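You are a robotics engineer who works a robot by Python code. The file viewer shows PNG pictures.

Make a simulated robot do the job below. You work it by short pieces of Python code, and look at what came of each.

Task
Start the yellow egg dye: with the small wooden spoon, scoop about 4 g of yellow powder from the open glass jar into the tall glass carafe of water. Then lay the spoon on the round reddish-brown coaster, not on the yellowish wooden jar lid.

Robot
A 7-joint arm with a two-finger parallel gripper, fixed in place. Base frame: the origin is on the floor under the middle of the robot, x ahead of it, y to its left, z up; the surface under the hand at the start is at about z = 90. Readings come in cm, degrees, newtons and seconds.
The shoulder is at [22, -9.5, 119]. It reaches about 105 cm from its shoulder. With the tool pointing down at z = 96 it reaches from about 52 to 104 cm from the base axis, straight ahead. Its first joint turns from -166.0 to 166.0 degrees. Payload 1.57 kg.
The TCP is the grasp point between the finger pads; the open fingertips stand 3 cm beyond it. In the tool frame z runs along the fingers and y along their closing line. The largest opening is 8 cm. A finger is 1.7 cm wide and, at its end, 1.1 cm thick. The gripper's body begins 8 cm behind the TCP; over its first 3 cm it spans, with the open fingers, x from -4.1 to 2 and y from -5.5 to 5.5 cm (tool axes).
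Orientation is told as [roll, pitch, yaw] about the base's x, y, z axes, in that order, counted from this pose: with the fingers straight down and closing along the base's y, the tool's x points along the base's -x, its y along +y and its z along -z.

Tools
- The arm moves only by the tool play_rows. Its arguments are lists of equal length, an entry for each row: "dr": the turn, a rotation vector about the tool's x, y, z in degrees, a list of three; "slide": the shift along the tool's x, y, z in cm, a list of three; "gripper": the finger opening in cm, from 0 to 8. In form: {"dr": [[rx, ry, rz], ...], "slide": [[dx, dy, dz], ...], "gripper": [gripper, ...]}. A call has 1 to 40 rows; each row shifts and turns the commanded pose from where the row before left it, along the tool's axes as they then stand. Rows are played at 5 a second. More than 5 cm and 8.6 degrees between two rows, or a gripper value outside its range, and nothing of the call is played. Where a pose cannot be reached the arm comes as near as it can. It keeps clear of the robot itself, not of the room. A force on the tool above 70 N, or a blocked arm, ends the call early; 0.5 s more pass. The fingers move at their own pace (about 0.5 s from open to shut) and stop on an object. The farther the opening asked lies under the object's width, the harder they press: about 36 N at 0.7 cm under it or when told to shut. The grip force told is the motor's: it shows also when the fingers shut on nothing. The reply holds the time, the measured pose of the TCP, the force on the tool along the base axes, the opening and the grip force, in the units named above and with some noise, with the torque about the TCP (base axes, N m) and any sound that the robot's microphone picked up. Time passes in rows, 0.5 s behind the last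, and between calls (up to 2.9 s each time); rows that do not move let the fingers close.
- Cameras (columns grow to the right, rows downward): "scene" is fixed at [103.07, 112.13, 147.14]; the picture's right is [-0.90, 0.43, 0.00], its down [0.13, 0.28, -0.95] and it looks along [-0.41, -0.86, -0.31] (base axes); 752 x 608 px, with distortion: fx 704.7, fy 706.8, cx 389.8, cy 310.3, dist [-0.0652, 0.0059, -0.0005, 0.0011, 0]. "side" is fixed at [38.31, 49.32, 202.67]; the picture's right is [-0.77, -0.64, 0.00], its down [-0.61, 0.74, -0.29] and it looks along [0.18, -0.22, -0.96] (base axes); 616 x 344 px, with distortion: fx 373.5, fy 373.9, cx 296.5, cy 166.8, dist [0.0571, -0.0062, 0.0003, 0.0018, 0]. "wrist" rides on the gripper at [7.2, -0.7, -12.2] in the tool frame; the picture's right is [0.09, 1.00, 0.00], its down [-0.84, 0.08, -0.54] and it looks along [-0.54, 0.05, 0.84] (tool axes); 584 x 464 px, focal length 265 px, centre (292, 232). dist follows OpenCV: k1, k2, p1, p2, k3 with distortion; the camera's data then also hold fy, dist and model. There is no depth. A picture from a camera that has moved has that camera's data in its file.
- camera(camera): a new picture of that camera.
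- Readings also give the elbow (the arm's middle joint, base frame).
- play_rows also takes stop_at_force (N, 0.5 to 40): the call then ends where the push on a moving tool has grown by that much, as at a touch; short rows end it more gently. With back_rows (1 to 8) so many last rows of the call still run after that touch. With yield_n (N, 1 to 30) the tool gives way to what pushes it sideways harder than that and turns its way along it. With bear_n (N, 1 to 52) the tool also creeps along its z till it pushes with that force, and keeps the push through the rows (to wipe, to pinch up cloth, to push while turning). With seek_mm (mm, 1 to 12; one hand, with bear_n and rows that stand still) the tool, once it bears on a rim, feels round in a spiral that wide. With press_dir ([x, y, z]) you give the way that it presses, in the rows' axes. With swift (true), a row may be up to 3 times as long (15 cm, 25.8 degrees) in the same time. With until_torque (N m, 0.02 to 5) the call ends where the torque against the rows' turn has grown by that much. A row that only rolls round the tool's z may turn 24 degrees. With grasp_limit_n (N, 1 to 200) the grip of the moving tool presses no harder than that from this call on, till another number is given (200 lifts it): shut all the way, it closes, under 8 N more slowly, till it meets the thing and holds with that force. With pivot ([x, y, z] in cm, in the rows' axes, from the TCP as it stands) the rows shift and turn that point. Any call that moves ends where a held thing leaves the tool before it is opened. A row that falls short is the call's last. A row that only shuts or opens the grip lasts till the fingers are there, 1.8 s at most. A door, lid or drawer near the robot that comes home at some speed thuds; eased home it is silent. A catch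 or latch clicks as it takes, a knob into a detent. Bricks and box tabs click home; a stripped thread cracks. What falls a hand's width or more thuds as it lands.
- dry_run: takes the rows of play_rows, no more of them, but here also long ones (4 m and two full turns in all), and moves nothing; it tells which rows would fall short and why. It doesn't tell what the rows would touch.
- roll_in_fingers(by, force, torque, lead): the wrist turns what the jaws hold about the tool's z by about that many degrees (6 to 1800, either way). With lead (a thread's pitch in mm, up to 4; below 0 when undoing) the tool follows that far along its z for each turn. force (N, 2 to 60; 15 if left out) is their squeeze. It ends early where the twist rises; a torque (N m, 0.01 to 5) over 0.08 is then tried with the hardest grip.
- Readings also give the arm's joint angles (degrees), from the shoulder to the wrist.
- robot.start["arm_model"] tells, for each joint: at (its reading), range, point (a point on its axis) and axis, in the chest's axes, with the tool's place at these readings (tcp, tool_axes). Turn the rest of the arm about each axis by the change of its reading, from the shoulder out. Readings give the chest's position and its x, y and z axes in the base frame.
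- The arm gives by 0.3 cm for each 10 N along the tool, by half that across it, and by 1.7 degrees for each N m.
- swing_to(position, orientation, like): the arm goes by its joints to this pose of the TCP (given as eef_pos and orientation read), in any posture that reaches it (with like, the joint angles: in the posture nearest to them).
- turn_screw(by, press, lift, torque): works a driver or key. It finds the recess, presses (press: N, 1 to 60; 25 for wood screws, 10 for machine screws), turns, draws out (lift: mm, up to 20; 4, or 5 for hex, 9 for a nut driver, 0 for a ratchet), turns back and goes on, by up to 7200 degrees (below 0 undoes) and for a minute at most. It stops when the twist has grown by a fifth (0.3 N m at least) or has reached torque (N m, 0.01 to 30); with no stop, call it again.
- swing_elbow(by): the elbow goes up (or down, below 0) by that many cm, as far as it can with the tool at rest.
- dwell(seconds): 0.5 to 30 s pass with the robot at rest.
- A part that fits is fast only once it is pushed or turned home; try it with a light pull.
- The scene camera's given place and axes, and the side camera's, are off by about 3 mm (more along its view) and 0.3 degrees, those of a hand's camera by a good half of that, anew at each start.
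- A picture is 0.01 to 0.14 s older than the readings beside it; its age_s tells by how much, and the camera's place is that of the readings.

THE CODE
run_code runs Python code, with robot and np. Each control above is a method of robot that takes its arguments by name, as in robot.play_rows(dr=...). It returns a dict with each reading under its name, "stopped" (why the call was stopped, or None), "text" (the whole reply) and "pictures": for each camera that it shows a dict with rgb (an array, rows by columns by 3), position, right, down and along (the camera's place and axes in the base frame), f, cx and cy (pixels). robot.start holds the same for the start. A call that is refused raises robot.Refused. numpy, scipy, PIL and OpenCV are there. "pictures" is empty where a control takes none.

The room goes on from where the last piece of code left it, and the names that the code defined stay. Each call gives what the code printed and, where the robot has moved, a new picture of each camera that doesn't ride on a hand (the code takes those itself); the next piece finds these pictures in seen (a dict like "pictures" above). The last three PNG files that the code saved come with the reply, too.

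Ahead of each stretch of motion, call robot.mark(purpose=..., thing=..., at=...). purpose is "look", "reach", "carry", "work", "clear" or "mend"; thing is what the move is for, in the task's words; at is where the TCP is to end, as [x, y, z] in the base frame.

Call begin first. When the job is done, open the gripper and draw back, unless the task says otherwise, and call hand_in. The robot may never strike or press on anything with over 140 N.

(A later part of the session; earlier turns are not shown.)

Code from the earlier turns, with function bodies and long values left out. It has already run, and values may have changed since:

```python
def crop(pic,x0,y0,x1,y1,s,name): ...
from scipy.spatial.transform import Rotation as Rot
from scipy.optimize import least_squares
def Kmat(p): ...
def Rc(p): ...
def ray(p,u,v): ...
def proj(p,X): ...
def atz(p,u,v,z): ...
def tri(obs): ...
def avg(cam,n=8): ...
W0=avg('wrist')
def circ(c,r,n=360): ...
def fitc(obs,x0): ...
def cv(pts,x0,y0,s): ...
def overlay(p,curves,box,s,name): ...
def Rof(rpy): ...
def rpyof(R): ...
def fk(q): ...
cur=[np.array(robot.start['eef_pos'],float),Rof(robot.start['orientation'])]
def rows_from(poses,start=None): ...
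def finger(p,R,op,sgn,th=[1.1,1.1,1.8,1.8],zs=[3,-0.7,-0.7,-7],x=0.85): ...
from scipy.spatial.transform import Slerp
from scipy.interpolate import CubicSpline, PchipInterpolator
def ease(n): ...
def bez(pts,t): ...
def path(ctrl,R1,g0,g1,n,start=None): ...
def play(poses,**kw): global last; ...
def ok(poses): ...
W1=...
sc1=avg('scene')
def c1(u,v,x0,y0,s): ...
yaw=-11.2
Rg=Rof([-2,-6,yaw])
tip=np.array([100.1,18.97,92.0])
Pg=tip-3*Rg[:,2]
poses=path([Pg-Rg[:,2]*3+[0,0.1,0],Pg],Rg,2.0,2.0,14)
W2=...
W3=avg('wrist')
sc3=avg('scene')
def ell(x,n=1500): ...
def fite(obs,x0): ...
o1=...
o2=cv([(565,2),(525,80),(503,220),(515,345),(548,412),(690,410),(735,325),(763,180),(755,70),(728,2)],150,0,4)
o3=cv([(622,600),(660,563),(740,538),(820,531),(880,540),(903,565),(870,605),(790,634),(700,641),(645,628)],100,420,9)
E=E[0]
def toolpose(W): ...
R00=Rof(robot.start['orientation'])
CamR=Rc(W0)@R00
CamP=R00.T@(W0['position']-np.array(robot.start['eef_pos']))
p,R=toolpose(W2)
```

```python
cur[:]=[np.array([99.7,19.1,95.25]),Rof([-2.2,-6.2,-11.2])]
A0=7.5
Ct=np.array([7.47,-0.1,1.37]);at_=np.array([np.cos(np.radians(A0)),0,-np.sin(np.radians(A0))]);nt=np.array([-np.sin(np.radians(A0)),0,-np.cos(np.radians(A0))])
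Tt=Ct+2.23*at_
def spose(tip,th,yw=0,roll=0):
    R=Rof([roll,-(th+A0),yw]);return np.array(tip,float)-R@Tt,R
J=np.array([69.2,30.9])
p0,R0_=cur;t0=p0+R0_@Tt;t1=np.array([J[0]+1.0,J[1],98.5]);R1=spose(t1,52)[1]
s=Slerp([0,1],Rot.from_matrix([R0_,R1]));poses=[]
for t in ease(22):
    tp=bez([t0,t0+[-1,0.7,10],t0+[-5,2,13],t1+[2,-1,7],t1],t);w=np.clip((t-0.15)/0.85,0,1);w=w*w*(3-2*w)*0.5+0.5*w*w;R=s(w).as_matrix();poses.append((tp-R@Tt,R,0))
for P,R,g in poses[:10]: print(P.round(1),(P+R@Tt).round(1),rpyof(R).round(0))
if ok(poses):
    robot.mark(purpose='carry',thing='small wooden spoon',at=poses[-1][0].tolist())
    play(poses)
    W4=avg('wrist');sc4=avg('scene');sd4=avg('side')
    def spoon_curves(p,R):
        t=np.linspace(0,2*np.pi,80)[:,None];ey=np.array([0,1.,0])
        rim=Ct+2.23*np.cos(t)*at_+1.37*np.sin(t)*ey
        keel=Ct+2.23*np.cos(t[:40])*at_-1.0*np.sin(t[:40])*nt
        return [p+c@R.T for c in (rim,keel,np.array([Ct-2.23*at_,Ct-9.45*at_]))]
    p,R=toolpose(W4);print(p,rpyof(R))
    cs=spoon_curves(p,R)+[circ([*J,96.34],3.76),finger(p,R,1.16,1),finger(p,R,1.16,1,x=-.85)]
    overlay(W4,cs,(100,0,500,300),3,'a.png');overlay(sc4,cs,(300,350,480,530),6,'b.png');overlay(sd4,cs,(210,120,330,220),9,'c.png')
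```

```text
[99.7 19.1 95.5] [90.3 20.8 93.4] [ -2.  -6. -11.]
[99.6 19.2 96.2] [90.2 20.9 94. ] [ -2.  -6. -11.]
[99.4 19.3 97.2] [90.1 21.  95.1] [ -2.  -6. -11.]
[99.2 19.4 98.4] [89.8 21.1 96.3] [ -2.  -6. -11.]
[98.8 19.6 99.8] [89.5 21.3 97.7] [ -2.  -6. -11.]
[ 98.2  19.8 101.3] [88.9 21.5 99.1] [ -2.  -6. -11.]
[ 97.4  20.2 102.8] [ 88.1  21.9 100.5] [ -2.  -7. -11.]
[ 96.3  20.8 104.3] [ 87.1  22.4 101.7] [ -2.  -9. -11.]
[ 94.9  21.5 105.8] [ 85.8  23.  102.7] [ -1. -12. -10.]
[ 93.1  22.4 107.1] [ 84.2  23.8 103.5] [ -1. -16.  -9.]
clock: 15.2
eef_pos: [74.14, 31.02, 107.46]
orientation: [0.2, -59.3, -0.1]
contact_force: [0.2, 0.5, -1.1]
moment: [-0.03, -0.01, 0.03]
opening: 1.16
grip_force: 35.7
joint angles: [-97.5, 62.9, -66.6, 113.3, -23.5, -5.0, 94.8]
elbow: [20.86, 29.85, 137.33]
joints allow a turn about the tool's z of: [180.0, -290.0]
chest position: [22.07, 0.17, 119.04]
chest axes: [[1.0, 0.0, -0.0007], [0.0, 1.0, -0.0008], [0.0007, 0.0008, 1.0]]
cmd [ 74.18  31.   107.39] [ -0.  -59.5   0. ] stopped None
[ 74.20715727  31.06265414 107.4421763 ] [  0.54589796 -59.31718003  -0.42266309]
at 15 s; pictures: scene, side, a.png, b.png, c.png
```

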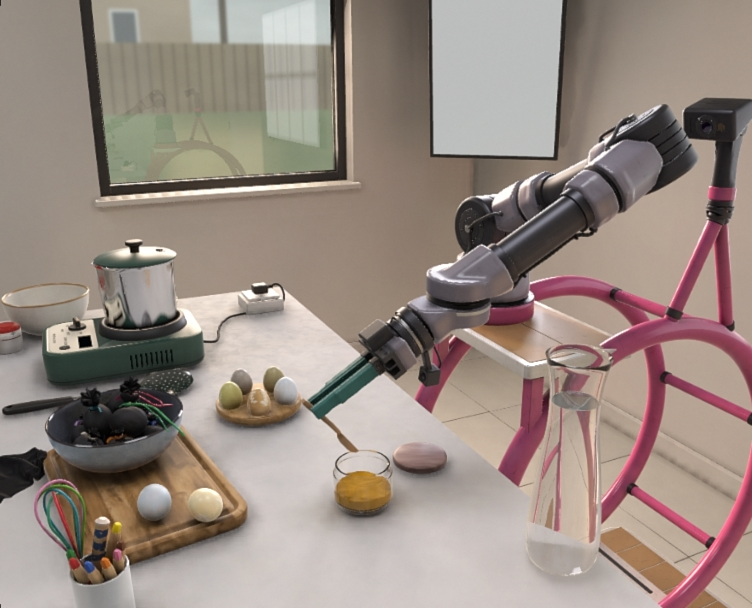

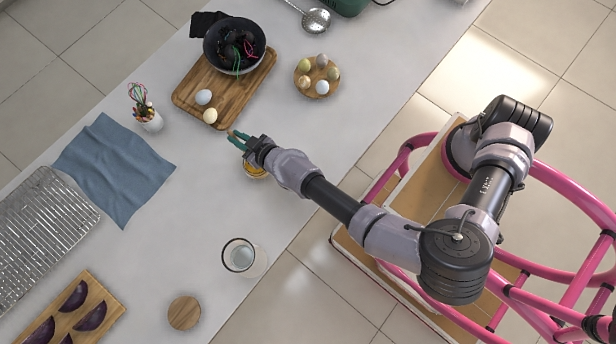

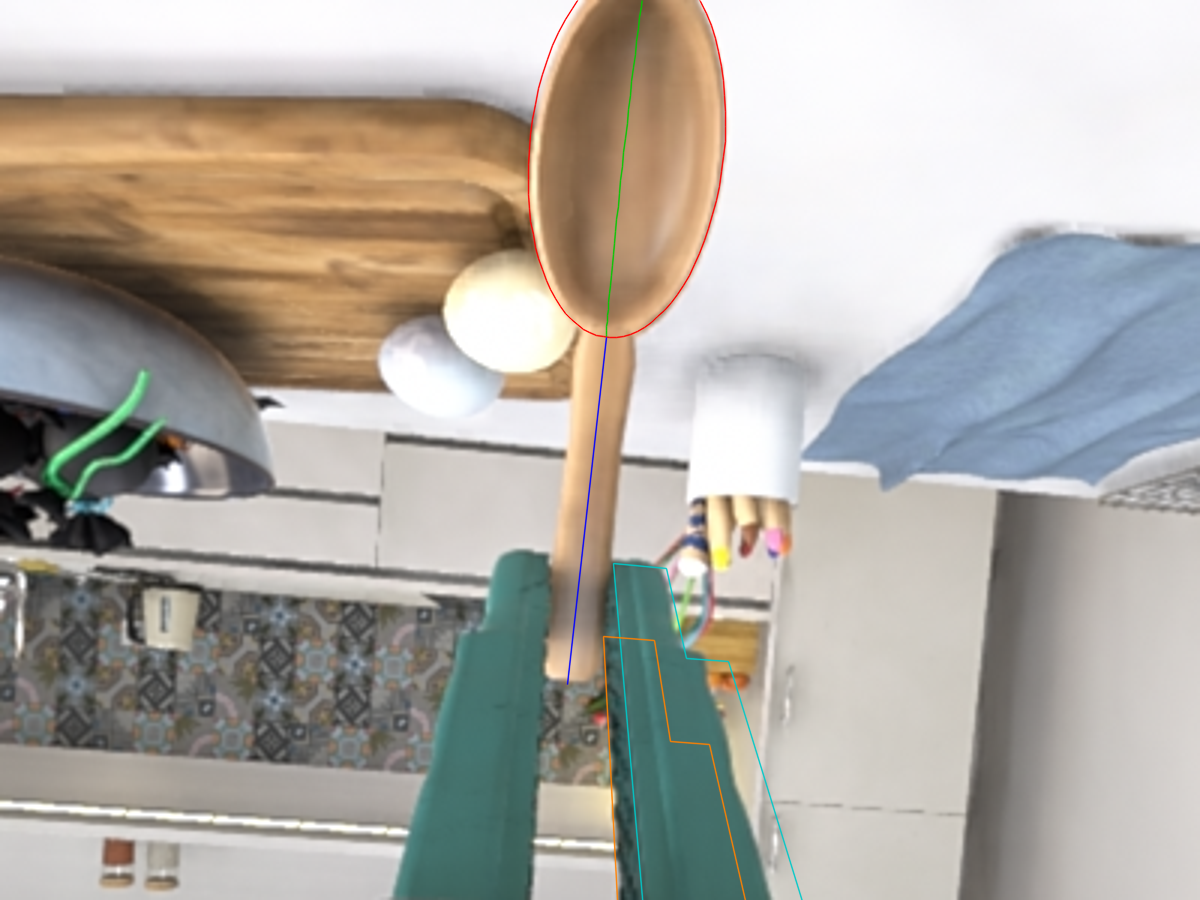

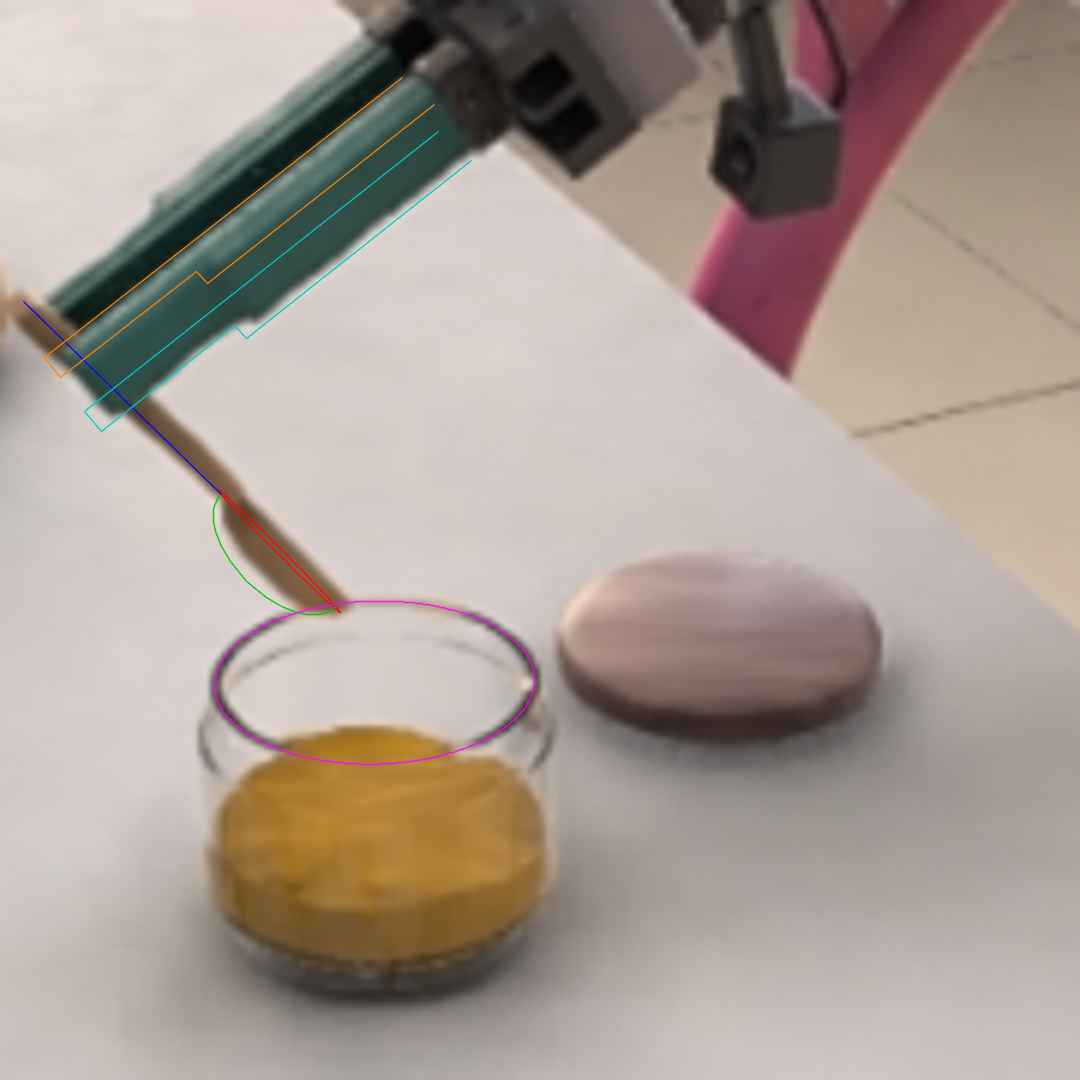

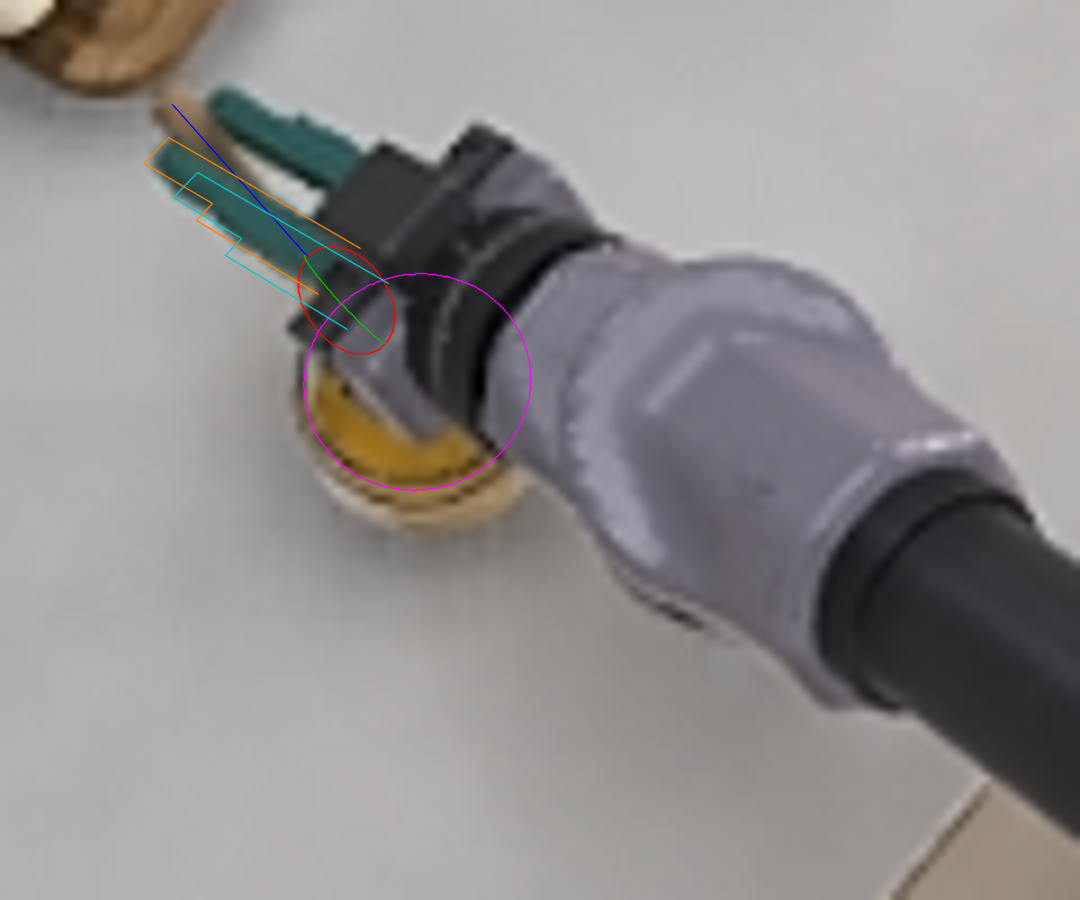

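```python
sc4=avg('scene',24);crop(sc4,325,420,370,465,22,'a.png');crop(W4,265,0,355,125,8,'b.png');crop(sc4,325,445,400,525,13,'c.png')
for i in range(3):
    r=robot.dwell(seconds=1.5);print(r.get('mean force'),r['contact_force'],r['moment'],r['eef_pos'],r['orientation'])
print(r['text'])
```

```text
[0.1, -0.04, -0.11] [0.8, -0.3, 0.1] [-0.04, 0.01, 0.0] [74.16, 30.99, 107.48] [0.3, -59.2, -0.2]
[-0.18, 0.03, -0.17] [0.5, -0.5, 0.4] [0.0, 0.02, -0.01] [74.16, 30.99, 107.48] [0.3, -59.2, -0.2]
[-0.2, 0.19, 0.03] [-0.2, -0.3, -0.7] [0.01, 0.03, 0.0] [74.16, 30.99, 107.48] [0.3, -59.2, -0.2]
clock: 19.7
eef_pos: [74.16, 30.99, 107.48]
orientation: [0.3, -59.2, -0.2]
contact_force: [-0.2, -0.3, -0.7]
mean force: [-0.2, 0.19, 0.03]
moment: [0.01, 0.03, 0.0]
opening: 1.16
grip_force: 35.8
joint angles: [-97.4, 62.8, -66.6, 113.3, -23.5, -5.0, 94.7]
elbow: [20.62, 30.08, 137.4]
chest position: [22.07, 0.16, 119.04]
chest axes: [[1.0, 0.0, -0.0008], [0.0, 1.0, -0.0007], [0.0008, 0.0007, 1.0]]
at 20 s; pictures: scene, side, a.png, b.png, c.png
```

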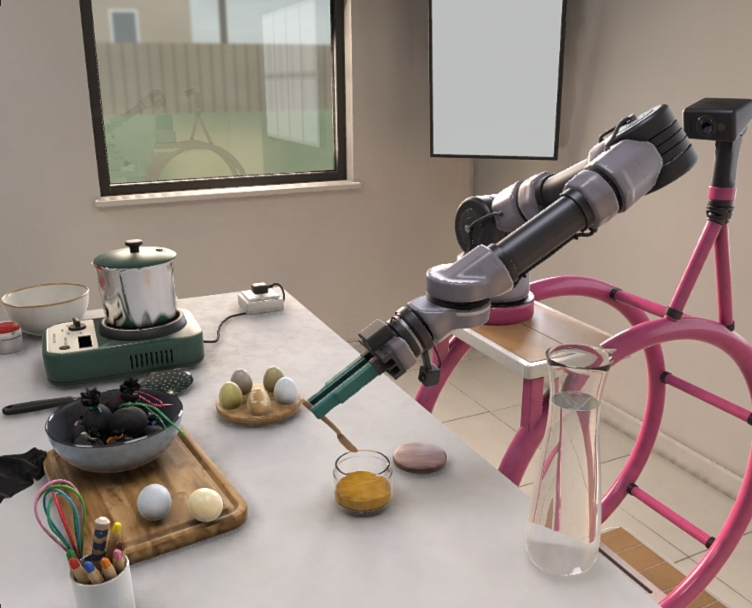

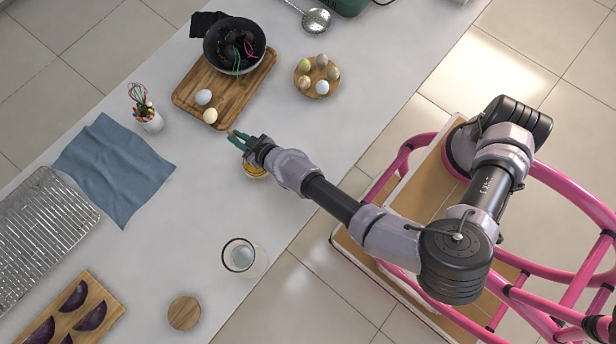

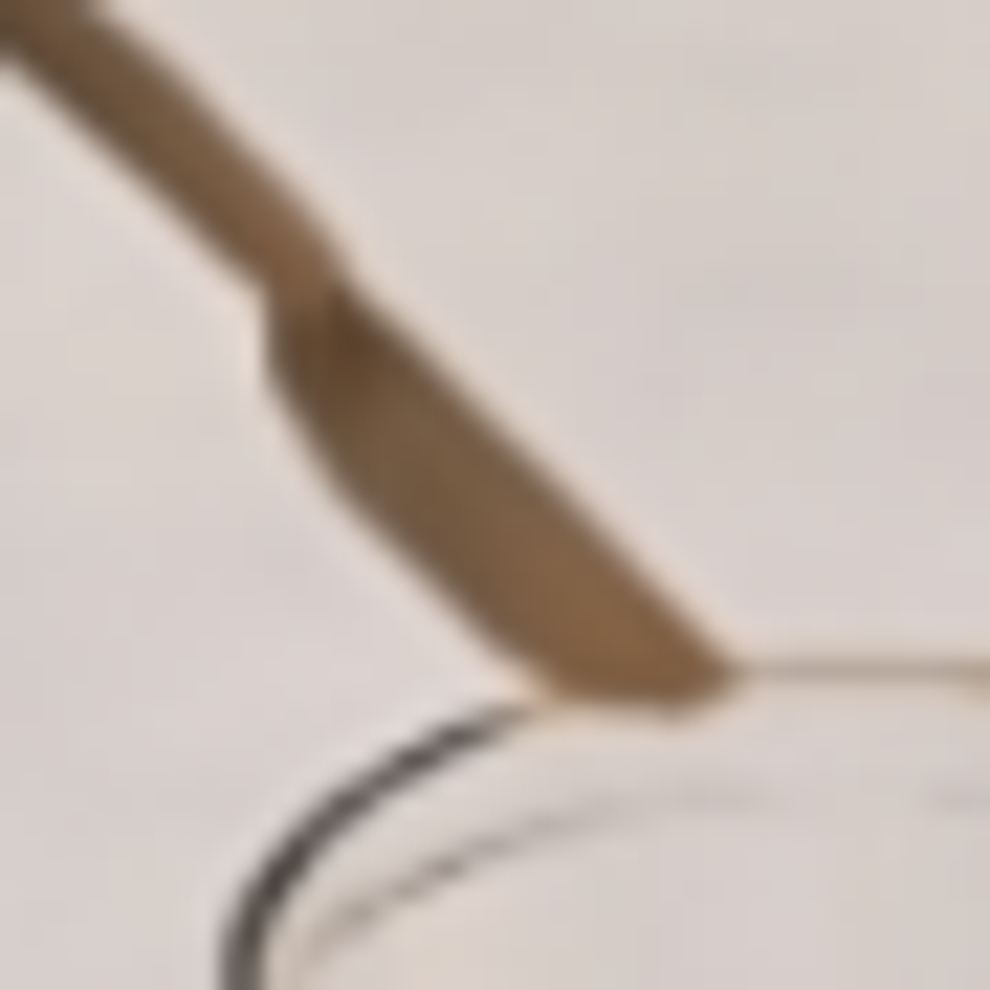

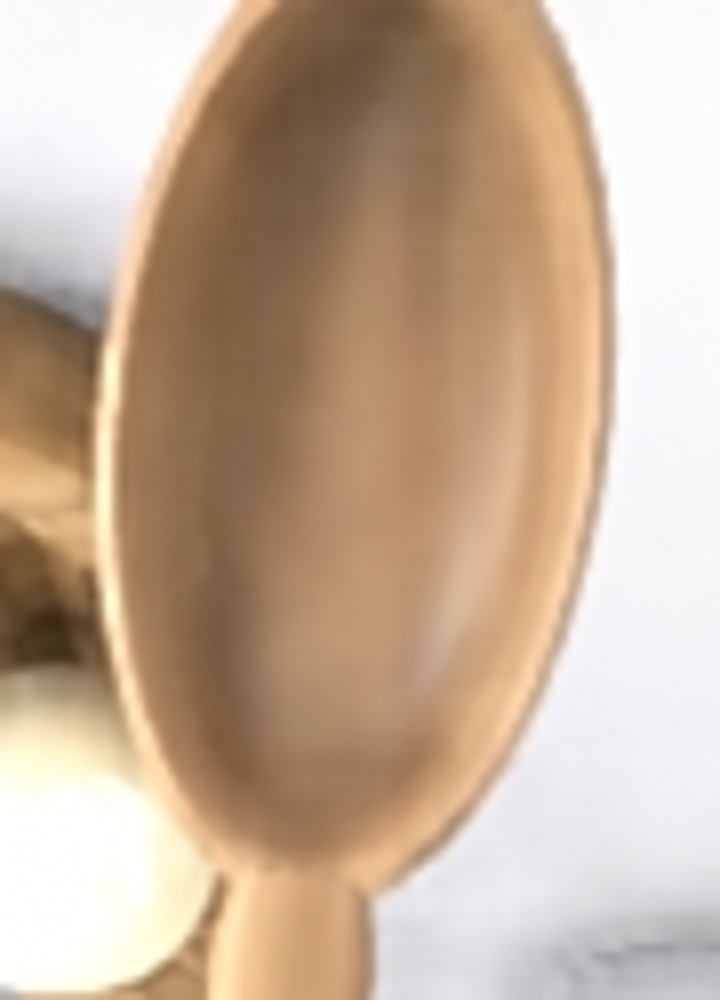

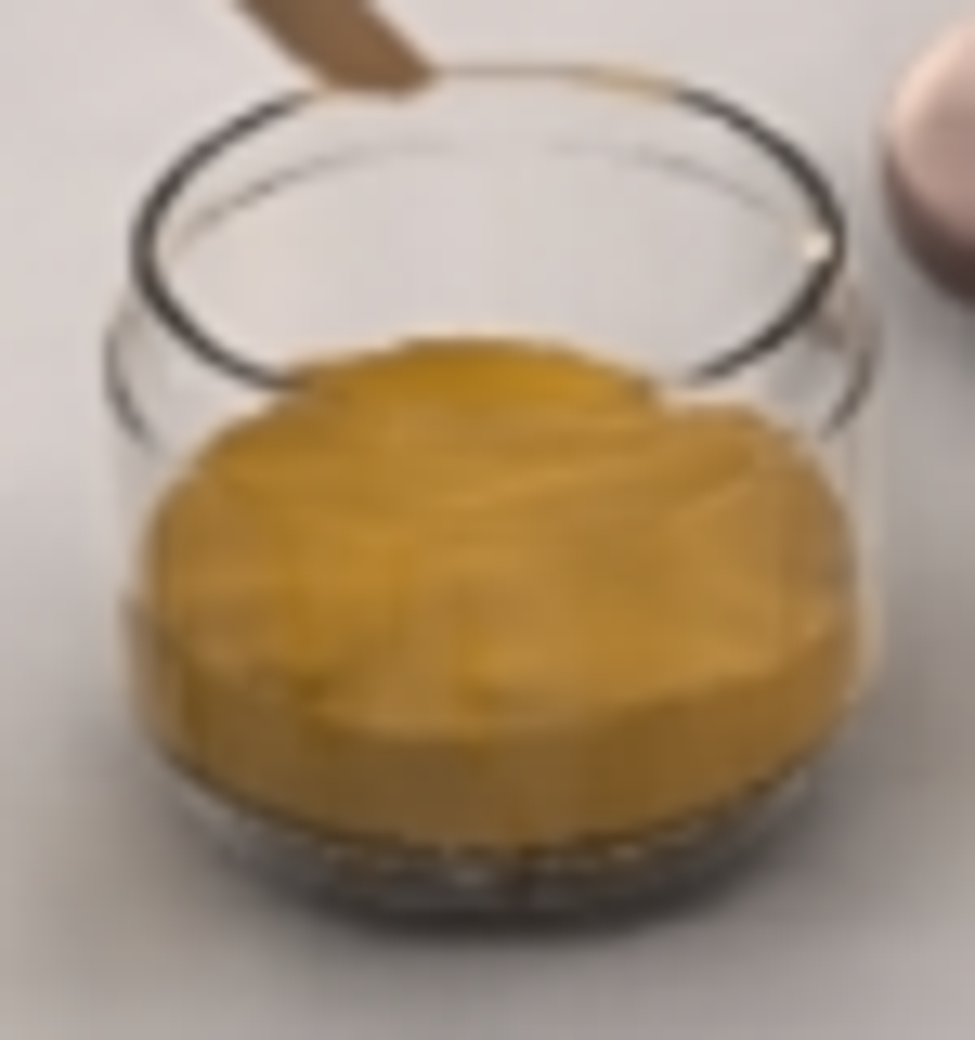

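```python
ey=np.array([0,1.,0])
pts=[]
for ph in np.linspace(0,np.pi/2,8):
    for t in np.linspace(0,2*np.pi,40): pts.append(Ct+2.23*np.cos(ph)*np.cos(t)*at_+1.37*np.cos(ph)*np.sin(t)*ey-0.95*np.sin(ph)*nt)
for s_ in np.linspace(2.2,9.45,50):
    for y,d in [(0,0.45),(0.5,0.35),(-0.5,0.35)]: pts.append(Ct-s_*at_+y*ey-d*nt)
for x in (-.85,0,.85):
    for y in (-1.7,-1.1,-.6,.6,1.1,1.7):
        for z in (3,2.5,2,1): pts.append([x,y,z])
SP=np.array(pts)
prof=np.array([(3.95,z) for z in np.arange(91,94.9,.05)]+[(3.95-(z-94.9)*0.8,z) for z in np.arange(94.9,95.35,.05)]+[(3.58,z) for z in np.arange(95.35,96.3,.05)]+[(3.65,96.38),(3.76,96.42),(3.9,96.35)])
from scipy.spatial import cKDTree
tree=cKDTree(prof)
def clear(P,R):
    X=P+SP@R.T;rz=np.c_[np.linalg.norm(X[:,:2]-J,axis=1),X[:,2]];d=tree.query(rz)[0]
    return d[X[:,0]>J[0]].min().round(2),(d[X[:,0]<=J[0]].min().round(2) if (X[:,0]<=J[0]).any() else 9),X[:,2].min().round(2),(P+R@CamP).round(1)
def keyed(keys,yw=0):
    k=np.array(keys,float);f=PchipInterpolator(k[:,0],k[:,1:])
    return [(*spose([J[0]+v[0],J[1],v[1]],v[2],yw),0) for v in f(np.arange(k[0,0]+1,k[-1,0]+1))]
keys=[(0,1.0,98.5,52),(1,0.98,98.0,52.5),(4,0.8,94.6,56),(6,0.45,92.8,57),(9,-0.5,91.7,56),(13,-2.0,91.7,46.5),(17,-3.2,91.85,39.5),(21,-3.15,93.3,30.7),(25,-2.95,95.2,17.5),(29,-2.6,97.4,3),(31,-2.4,98.2,0)]
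scoop=keyed(keys)
for P,R,g in scoop: print((P+R@Tt).round(2),rpyof(R)[1].round(1),clear(P,R))
print(ok(scoop))
```

```text
[70.18 30.9  98.  ] -60.0 (np.float64(2.41), 9, np.float64(97.92), array([ 59.9,  30.3, 106.7]))
[70.14 30.9  97.05] -61.0 (np.float64(1.73), 9, np.float64(96.97), array([ 59.7,  30.3, 105.6]))
[70.08 30.9  95.78] -62.4 (np.float64(0.97), 9, np.float64(95.7), array([ 59.5,  30.3, 104.1]))
[70.  30.9 94.6] -63.5 (np.float64(0.48), 9, np.float64(94.53), array([ 59.2,  30.3, 102.7]))
[69.86 30.9  93.59] -64.2 (np.float64(0.31), 9, np.float64(93.52), array([ 59. ,  30.3, 101.5]))
[69.65 30.9  92.8 ] -64.5 (np.float64(0.28), 9, np.float64(92.73), array([ 58.7,  30.3, 100.7]))
[69.38 30.9  92.28] -64.4 (np.float64(0.2), 9, np.float64(92.21), array([ 58.5,  30.3, 100.2]))
[69.05 30.9  91.87] -64.0 (np.float64(0.21), np.float64(3.31), np.float64(91.8), array([58.2, 30.3, 99.9]))
[68.7 30.9 91.7] -63.5 (np.float64(0.36), np.float64(2.96), np.float64(91.63), array([57.9, 30.3, 99.8]))
[68.34 30.9  91.7 ] -62.1 (np.float64(0.51), np.float64(2.71), np.float64(91.62), array([ 57.8,  30.3, 100. ]))
[67.95 30.9  91.7 ] -59.5 (np.float64(0.53), np.float64(2.59), np.float64(91.61), array([ 57.8,  30.3, 100.5]))
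[67.56 30.9  91.7 ] -56.5 (np.float64(0.48), np.float64(2.31), np.float64(91.6), array([ 57.9,  30.3, 101. ]))
[67.2 30.9 91.7] -54.0 (np.float64(0.43), np.float64(1.95), np.float64(91.58), array([ 57.9,  30.3, 101.5]))
[66.82 30.9  91.71] -52.1 (np.float64(0.46), np.float64(1.58), np.float64(91.57), array([ 57.9,  30.3, 101.8]))
[66.43 30.9  91.74] -50.5 (np.float64(0.53), np.float64(1.18), np.float64(91.59), array([ 57.8,  30.3, 102. ]))
[66.12 30.9  91.79] -48.8 (np.float64(0.54), np.float64(0.88), np.float64(91.62), array([ 57.8,  30.3, 102.3]))
[66.   30.9  91.85] -47.0 (np.float64(0.41), np.float64(0.75), np.float64(91.67), array([ 58. ,  30.3, 102.7]))
[66.   30.9  92.04] -45.0 (np.float64(0.28), np.float64(0.75), np.float64(91.85), array([ 58.4,  30.3, 103.1]))
[66.02 30.9  92.4 ] -42.9 (np.float64(0.28), np.float64(0.77), np.float64(92.2), array([ 58.8,  30.3, 103.8]))
[66.03 30.9  92.85] -40.7 (np.float64(0.34), np.float64(0.78), np.float64(92.63), array([ 59.2,  30.3, 104.5]))
[66.05 30.9  93.3 ] -38.2 (np.float64(0.37), np.float64(0.8), np.float64(93.04), array([ 59.8,  30.3, 105.2]))
[66.08 30.9  93.73] -35.3 (np.float64(0.37), np.float64(0.83), np.float64(93.44), array([ 60.4,  30.3, 105.9]))
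[66.13 30.9  94.2 ] -32.0 (np.float64(0.36), np.float64(0.88), np.float64(93.86), array([ 61.2,  30.3, 106.7]))
[66.19 30.9  94.69] -28.5 (np.float64(0.37), np.float64(0.86), np.float64(94.3), array([ 62. ,  30.3, 107.5]))
[66.25 30.9  95.2 ] -25.0 (np.float64(0.41), np.float64(0.65), np.float64(94.74), array([ 62.9,  30.3, 108.2]))
[66.32 30.9  95.75] -21.2 (np.float64(0.46), np.float64(0.7), np.float64(95.21), array([ 63.8,  30.3, 109. ]))
[66.41 30.9  96.33] -17.0 (np.float64(0.54), np.float64(0.79), np.float64(95.69), array([ 64.9,  30.3, 109.7]))
[66.5 30.9 96.9] -13.3 (np.float64(0.67), np.float64(1.04), np.float64(96.15), array([ 65.8,  30.3, 110.3]))
[66.6 30.9 97.4] -10.5 (np.float64(0.86), np.float64(1.38), np.float64(96.57), array([ 66.6,  30.3, 110.9]))
[66.7  30.9  97.83] -8.7 (np.float64(1.09), np.float64(1.72), np.float64(96.92), array([ 67.1,  30.3, 111.3]))
[66.8 30.9 98.2] -7.5 (np.float64(1.33), np.float64(2.04), np.float64(97.25), array([ 67.5,  30.3, 111.6]))
True
at 20 s; pictures: scene, side
```

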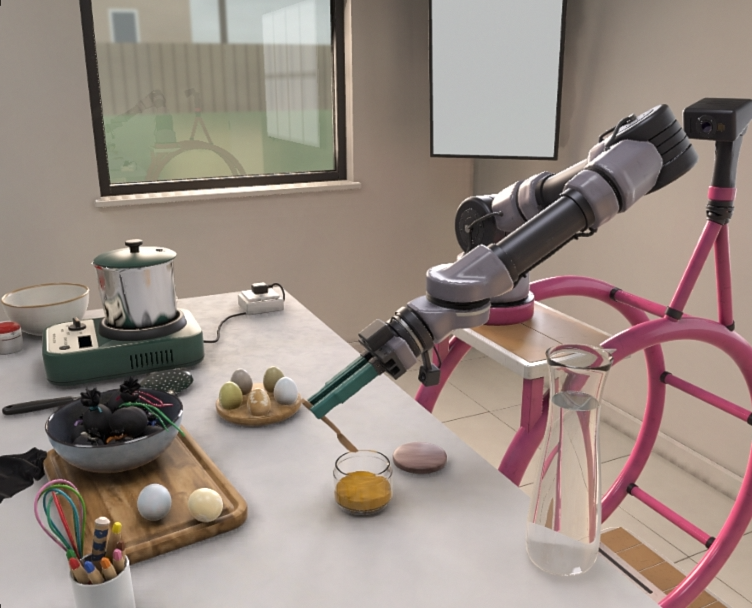

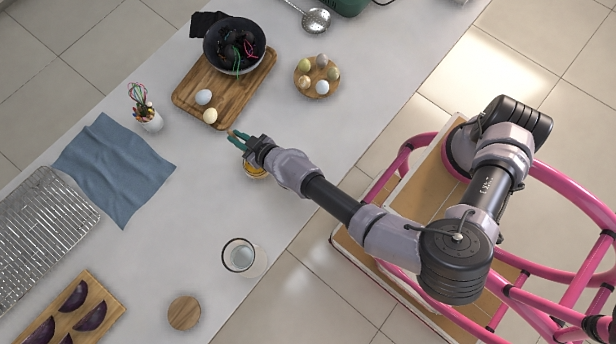

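```python
keys=[(0,1.0,98.5,52),(1,0.97,98.0,52.5),(4,0.7,94.6,56),(6,0.3,92.8,57),(9,-0.7,91.7,56),(13,-2.1,91.7,47),(17,-3.25,91.85,40.3),(21,-3.2,93.3,31.3),(25,-2.95,95.2,18),(29,-2.6,97.4,3),(31,-2.4,98.2,0)]
scoop=keyed(keys)
def look(n=8,box=(300,400,440,530),s=8):
    W=avg('wrist',n);S=avg('scene',n);p,R=toolpose(W)
    print('tip',(p+R@Tt).round(2),rpyof(R).round(1))
    overlay(W,spoon_curves(p,R)[:1]+[circ([*J,96.34],3.76)],(150,0,470,240),3.5,'a.png');crop(S,*box,s,'b.png');overlay(S,spoon_curves(p,R)+[circ([*J,96.34],3.76)],box,s,'c.png')
    return W,S
robot.mark(purpose='work',thing='yellow powder in the open glass jar',at=scoop[-1][0].tolist())
play(scoop[:13]);W5,S5=look()
```

```text
clock: 22.7
eef_pos: [71.73, 30.96, 100.22]
orientation: [0.1, -54.5, 0.0]
contact_force: [0.1, 0.4, 0.9]
moment: [0.01, -0.01, -0.01]
opening: 1.16
grip_force: 36.2
joint angles: [-96.4, 66.1, -60.9, 114.3, -19.3, -7.1, 95.6]
elbow: [21.22, 31.24, 134.85]
joints allow a turn about the tool's z of: [180.0, -250.0]
chest position: [22.07, 0.17, 119.04]
chest axes: [[1.0, 0.0001, -0.0008], [-0.0001, 1.0, -0.0007], [0.0008, 0.0007, 1.0]]
cmd [ 71.84  31.   100.21] [  0.  -54.5   0. ] stopped None
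tip [67.   30.93 91.72] [  0.4 -54.4  -0.3]
at 25 s; pictures: scene, side, a.png, b.png, c.png
```

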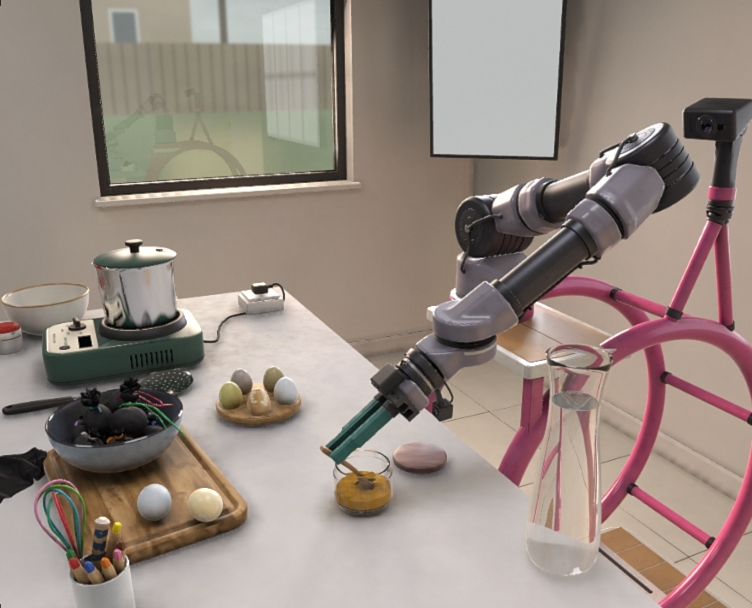

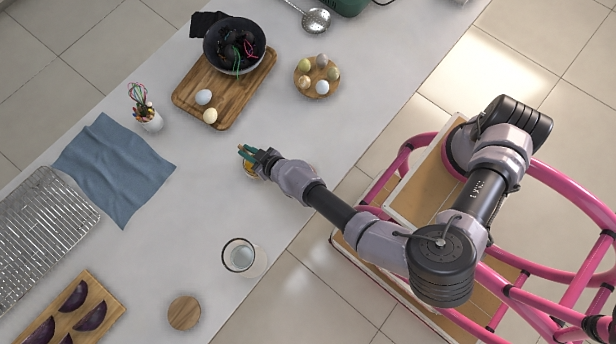

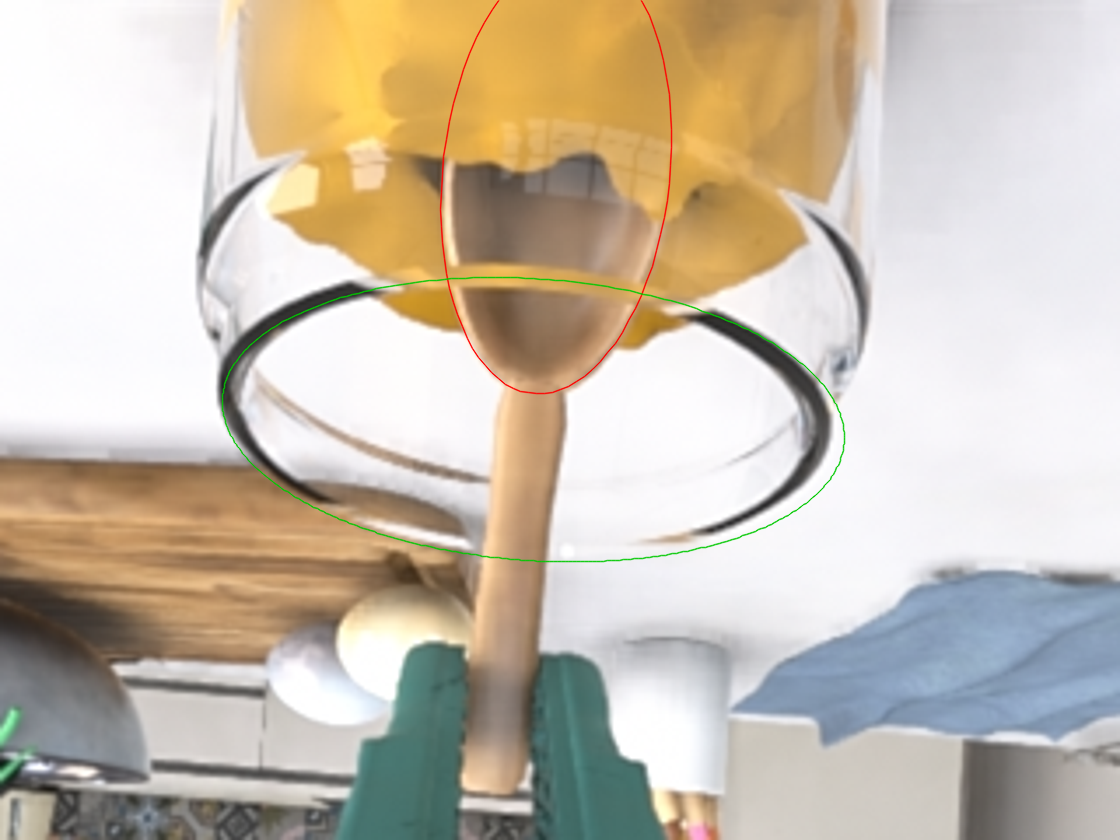

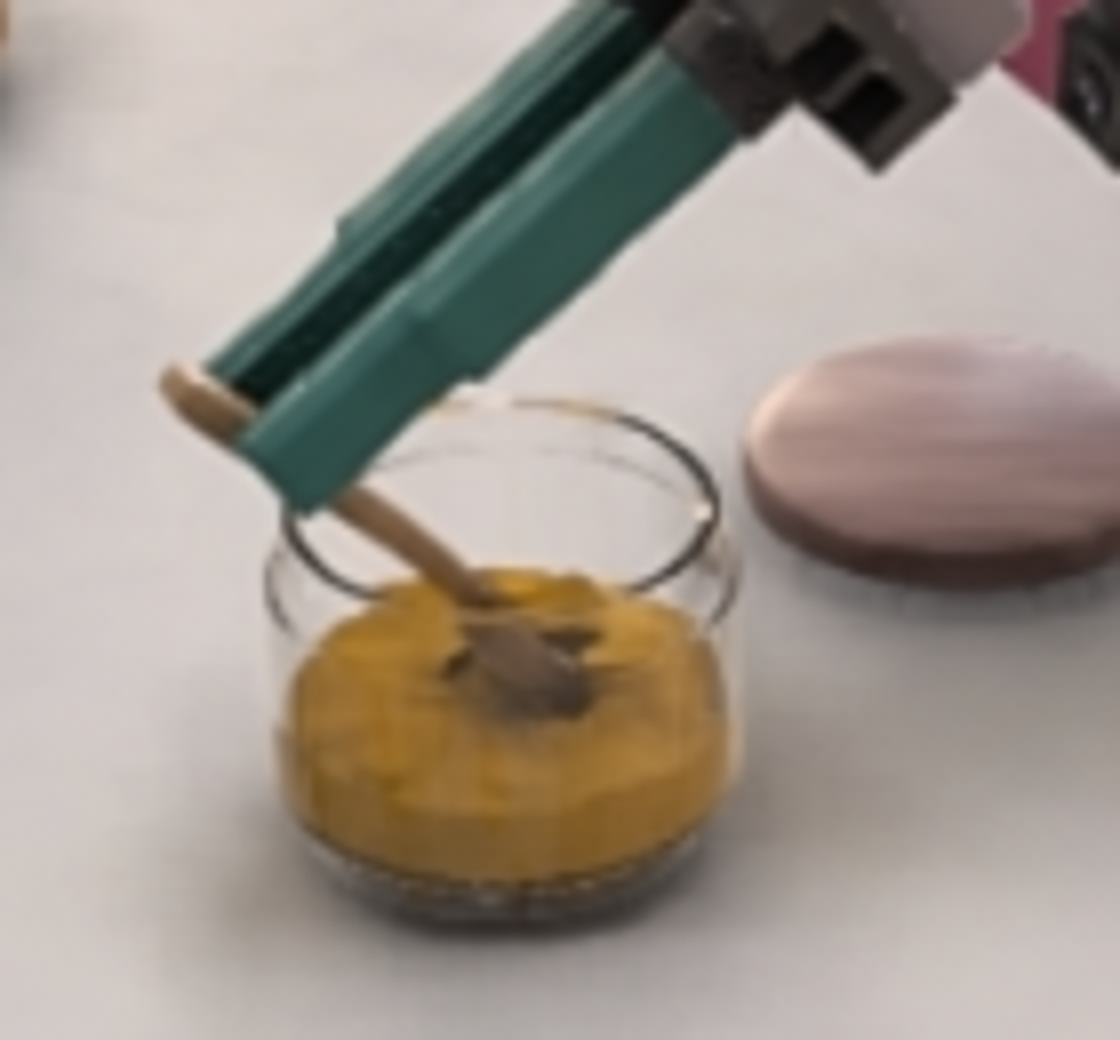

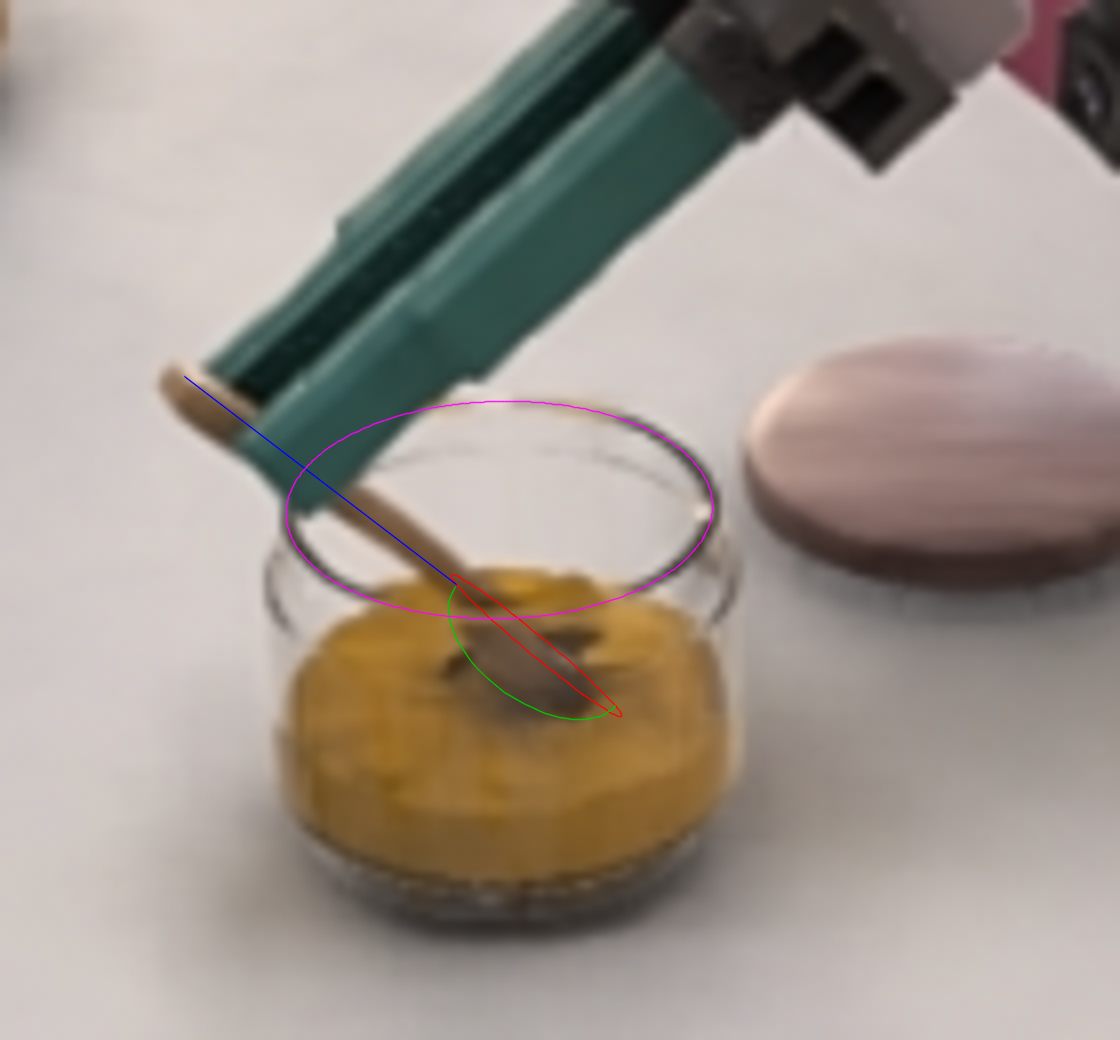

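```python
play(scoop[13:]);W6,S6=look()
```

```text
clock: 31.6
eef_pos: [76.18, 30.97, 100.58]
orientation: [0.4, -7.0, 0.3]
contact_force: [0.4, 0.0, 0.1]
moment: [0.0, -0.02, -0.06]
opening: 1.16
grip_force: 36.4
joint angles: [-32.7, 46.4, 8.4, 86.7, -28.4, 49.4, 36.1]
elbow: [50.58, 9.43, 146.15]
joints allow a turn about the tool's z of: [240.0, -230.0]
chest position: [22.2, -0.09, 118.95]
chest axes: [[1.0, 0.0, -0.0011], [0.0, 1.0, -0.0003], [0.0011, 0.0003, 1.0]]
cmd [ 76.26  31.   100.53] [ 0.  -7.5  0. ] stopped None
tip [66.77 30.82 98.31] [ 0.4 -7.1  0. ]
at 32 s; pictures: scene, side, a.png, b.png, c.png
```

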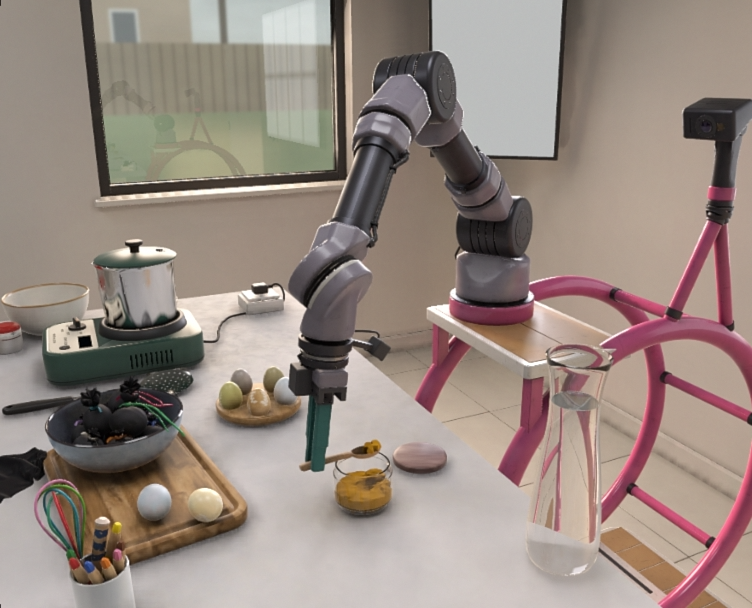

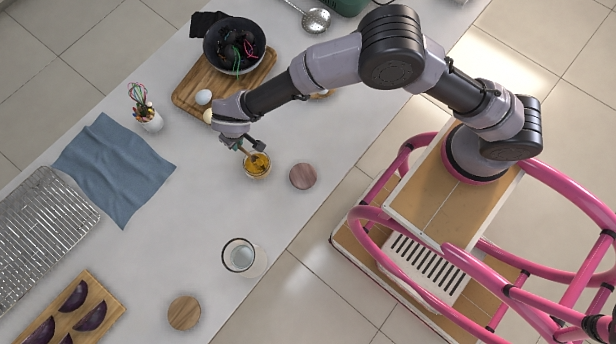

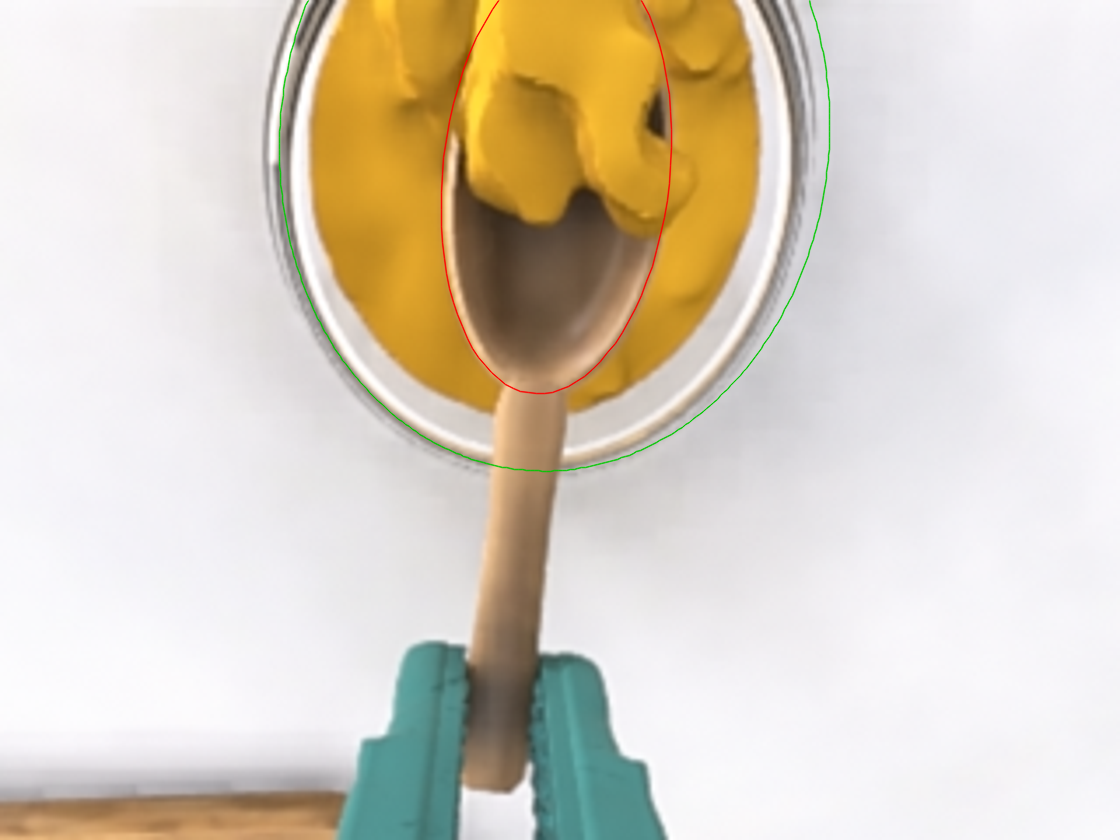

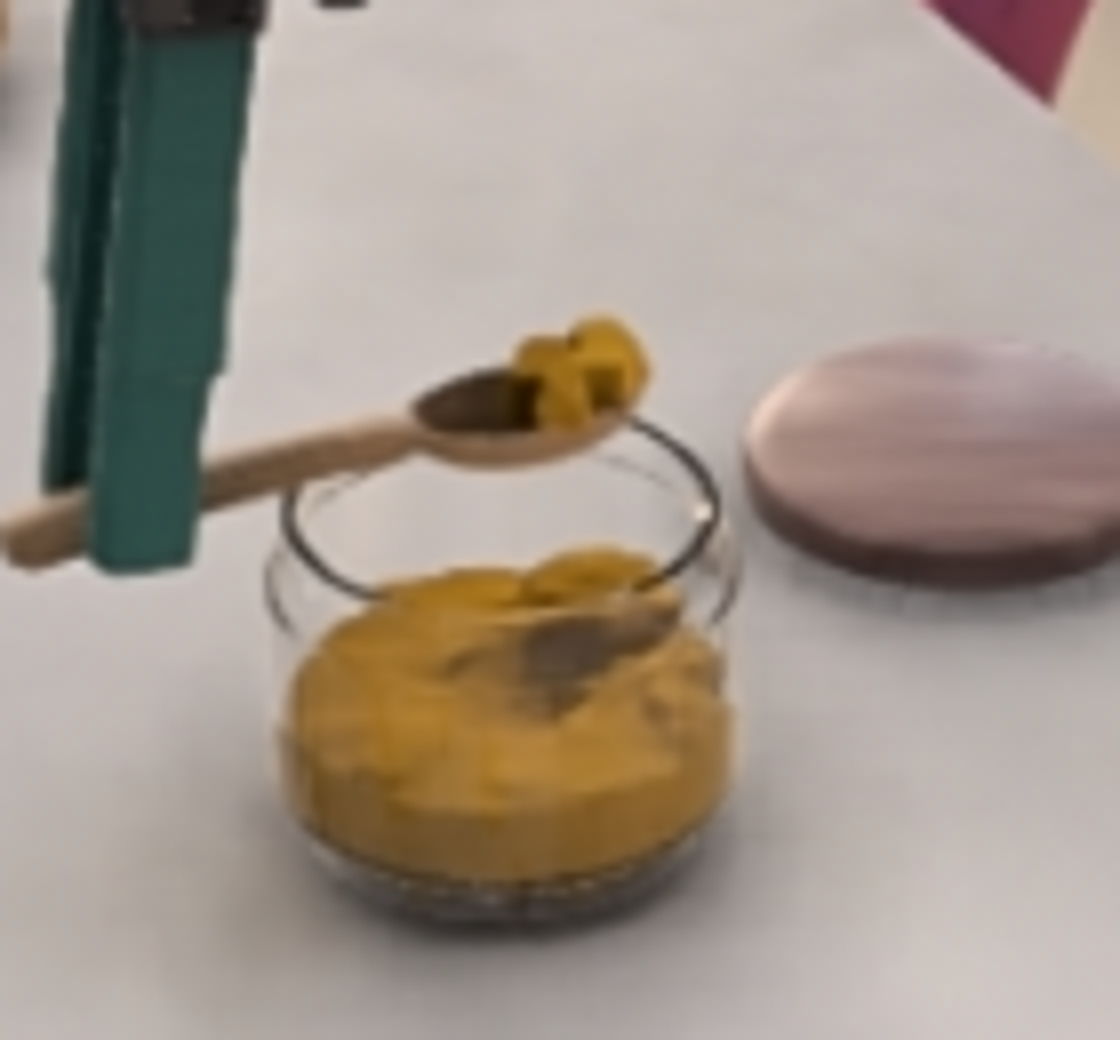

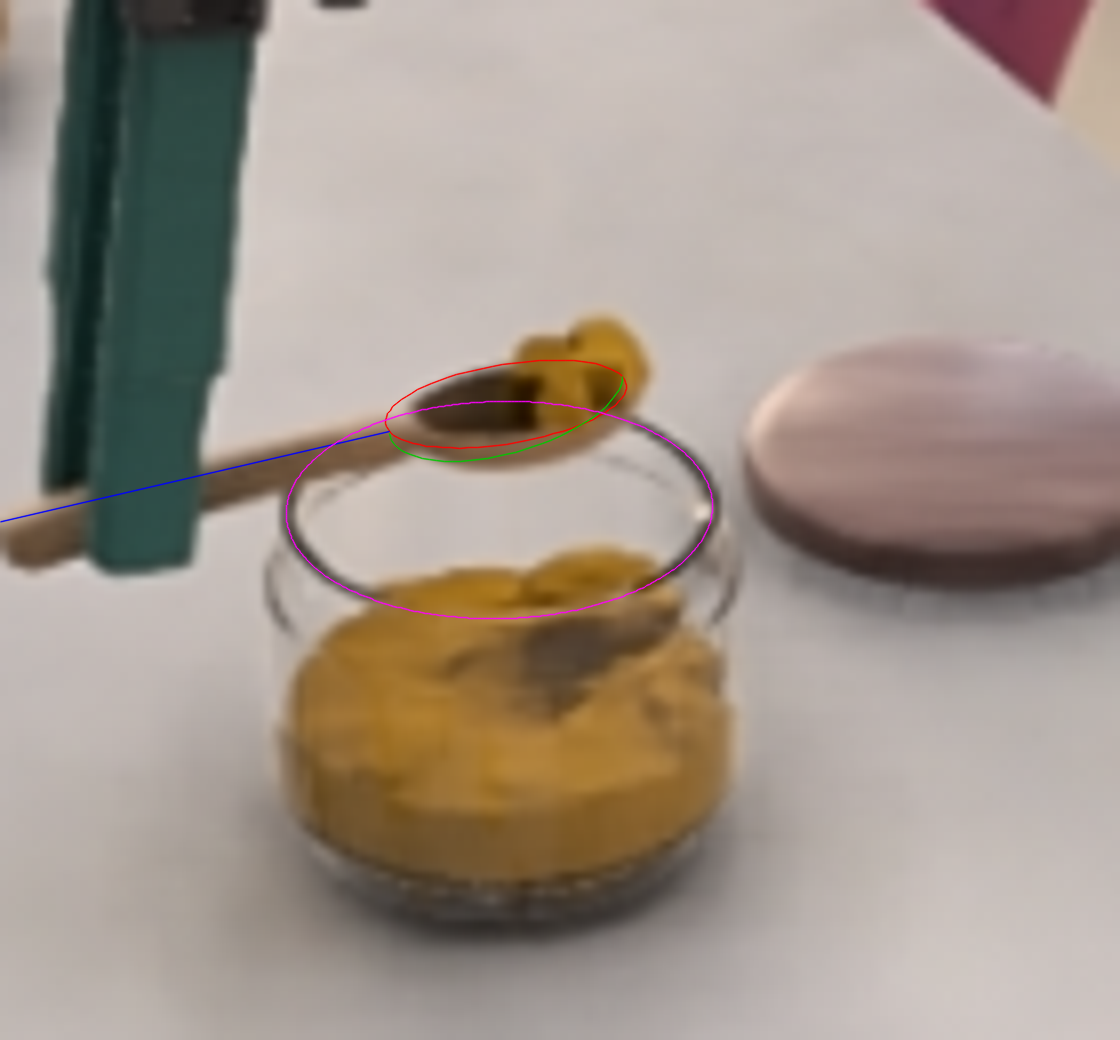

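```python
S6=avg('scene',24);D6=avg('side',16)
crop(W6,255,0,375,125,9,'a.png');crop(S6,340,430,400,470,20,'b.png');crop(D6,235,142,280,187,20,'c.png')
```

```text
at 32 s; pictures: a.png, b.png, c.png
```

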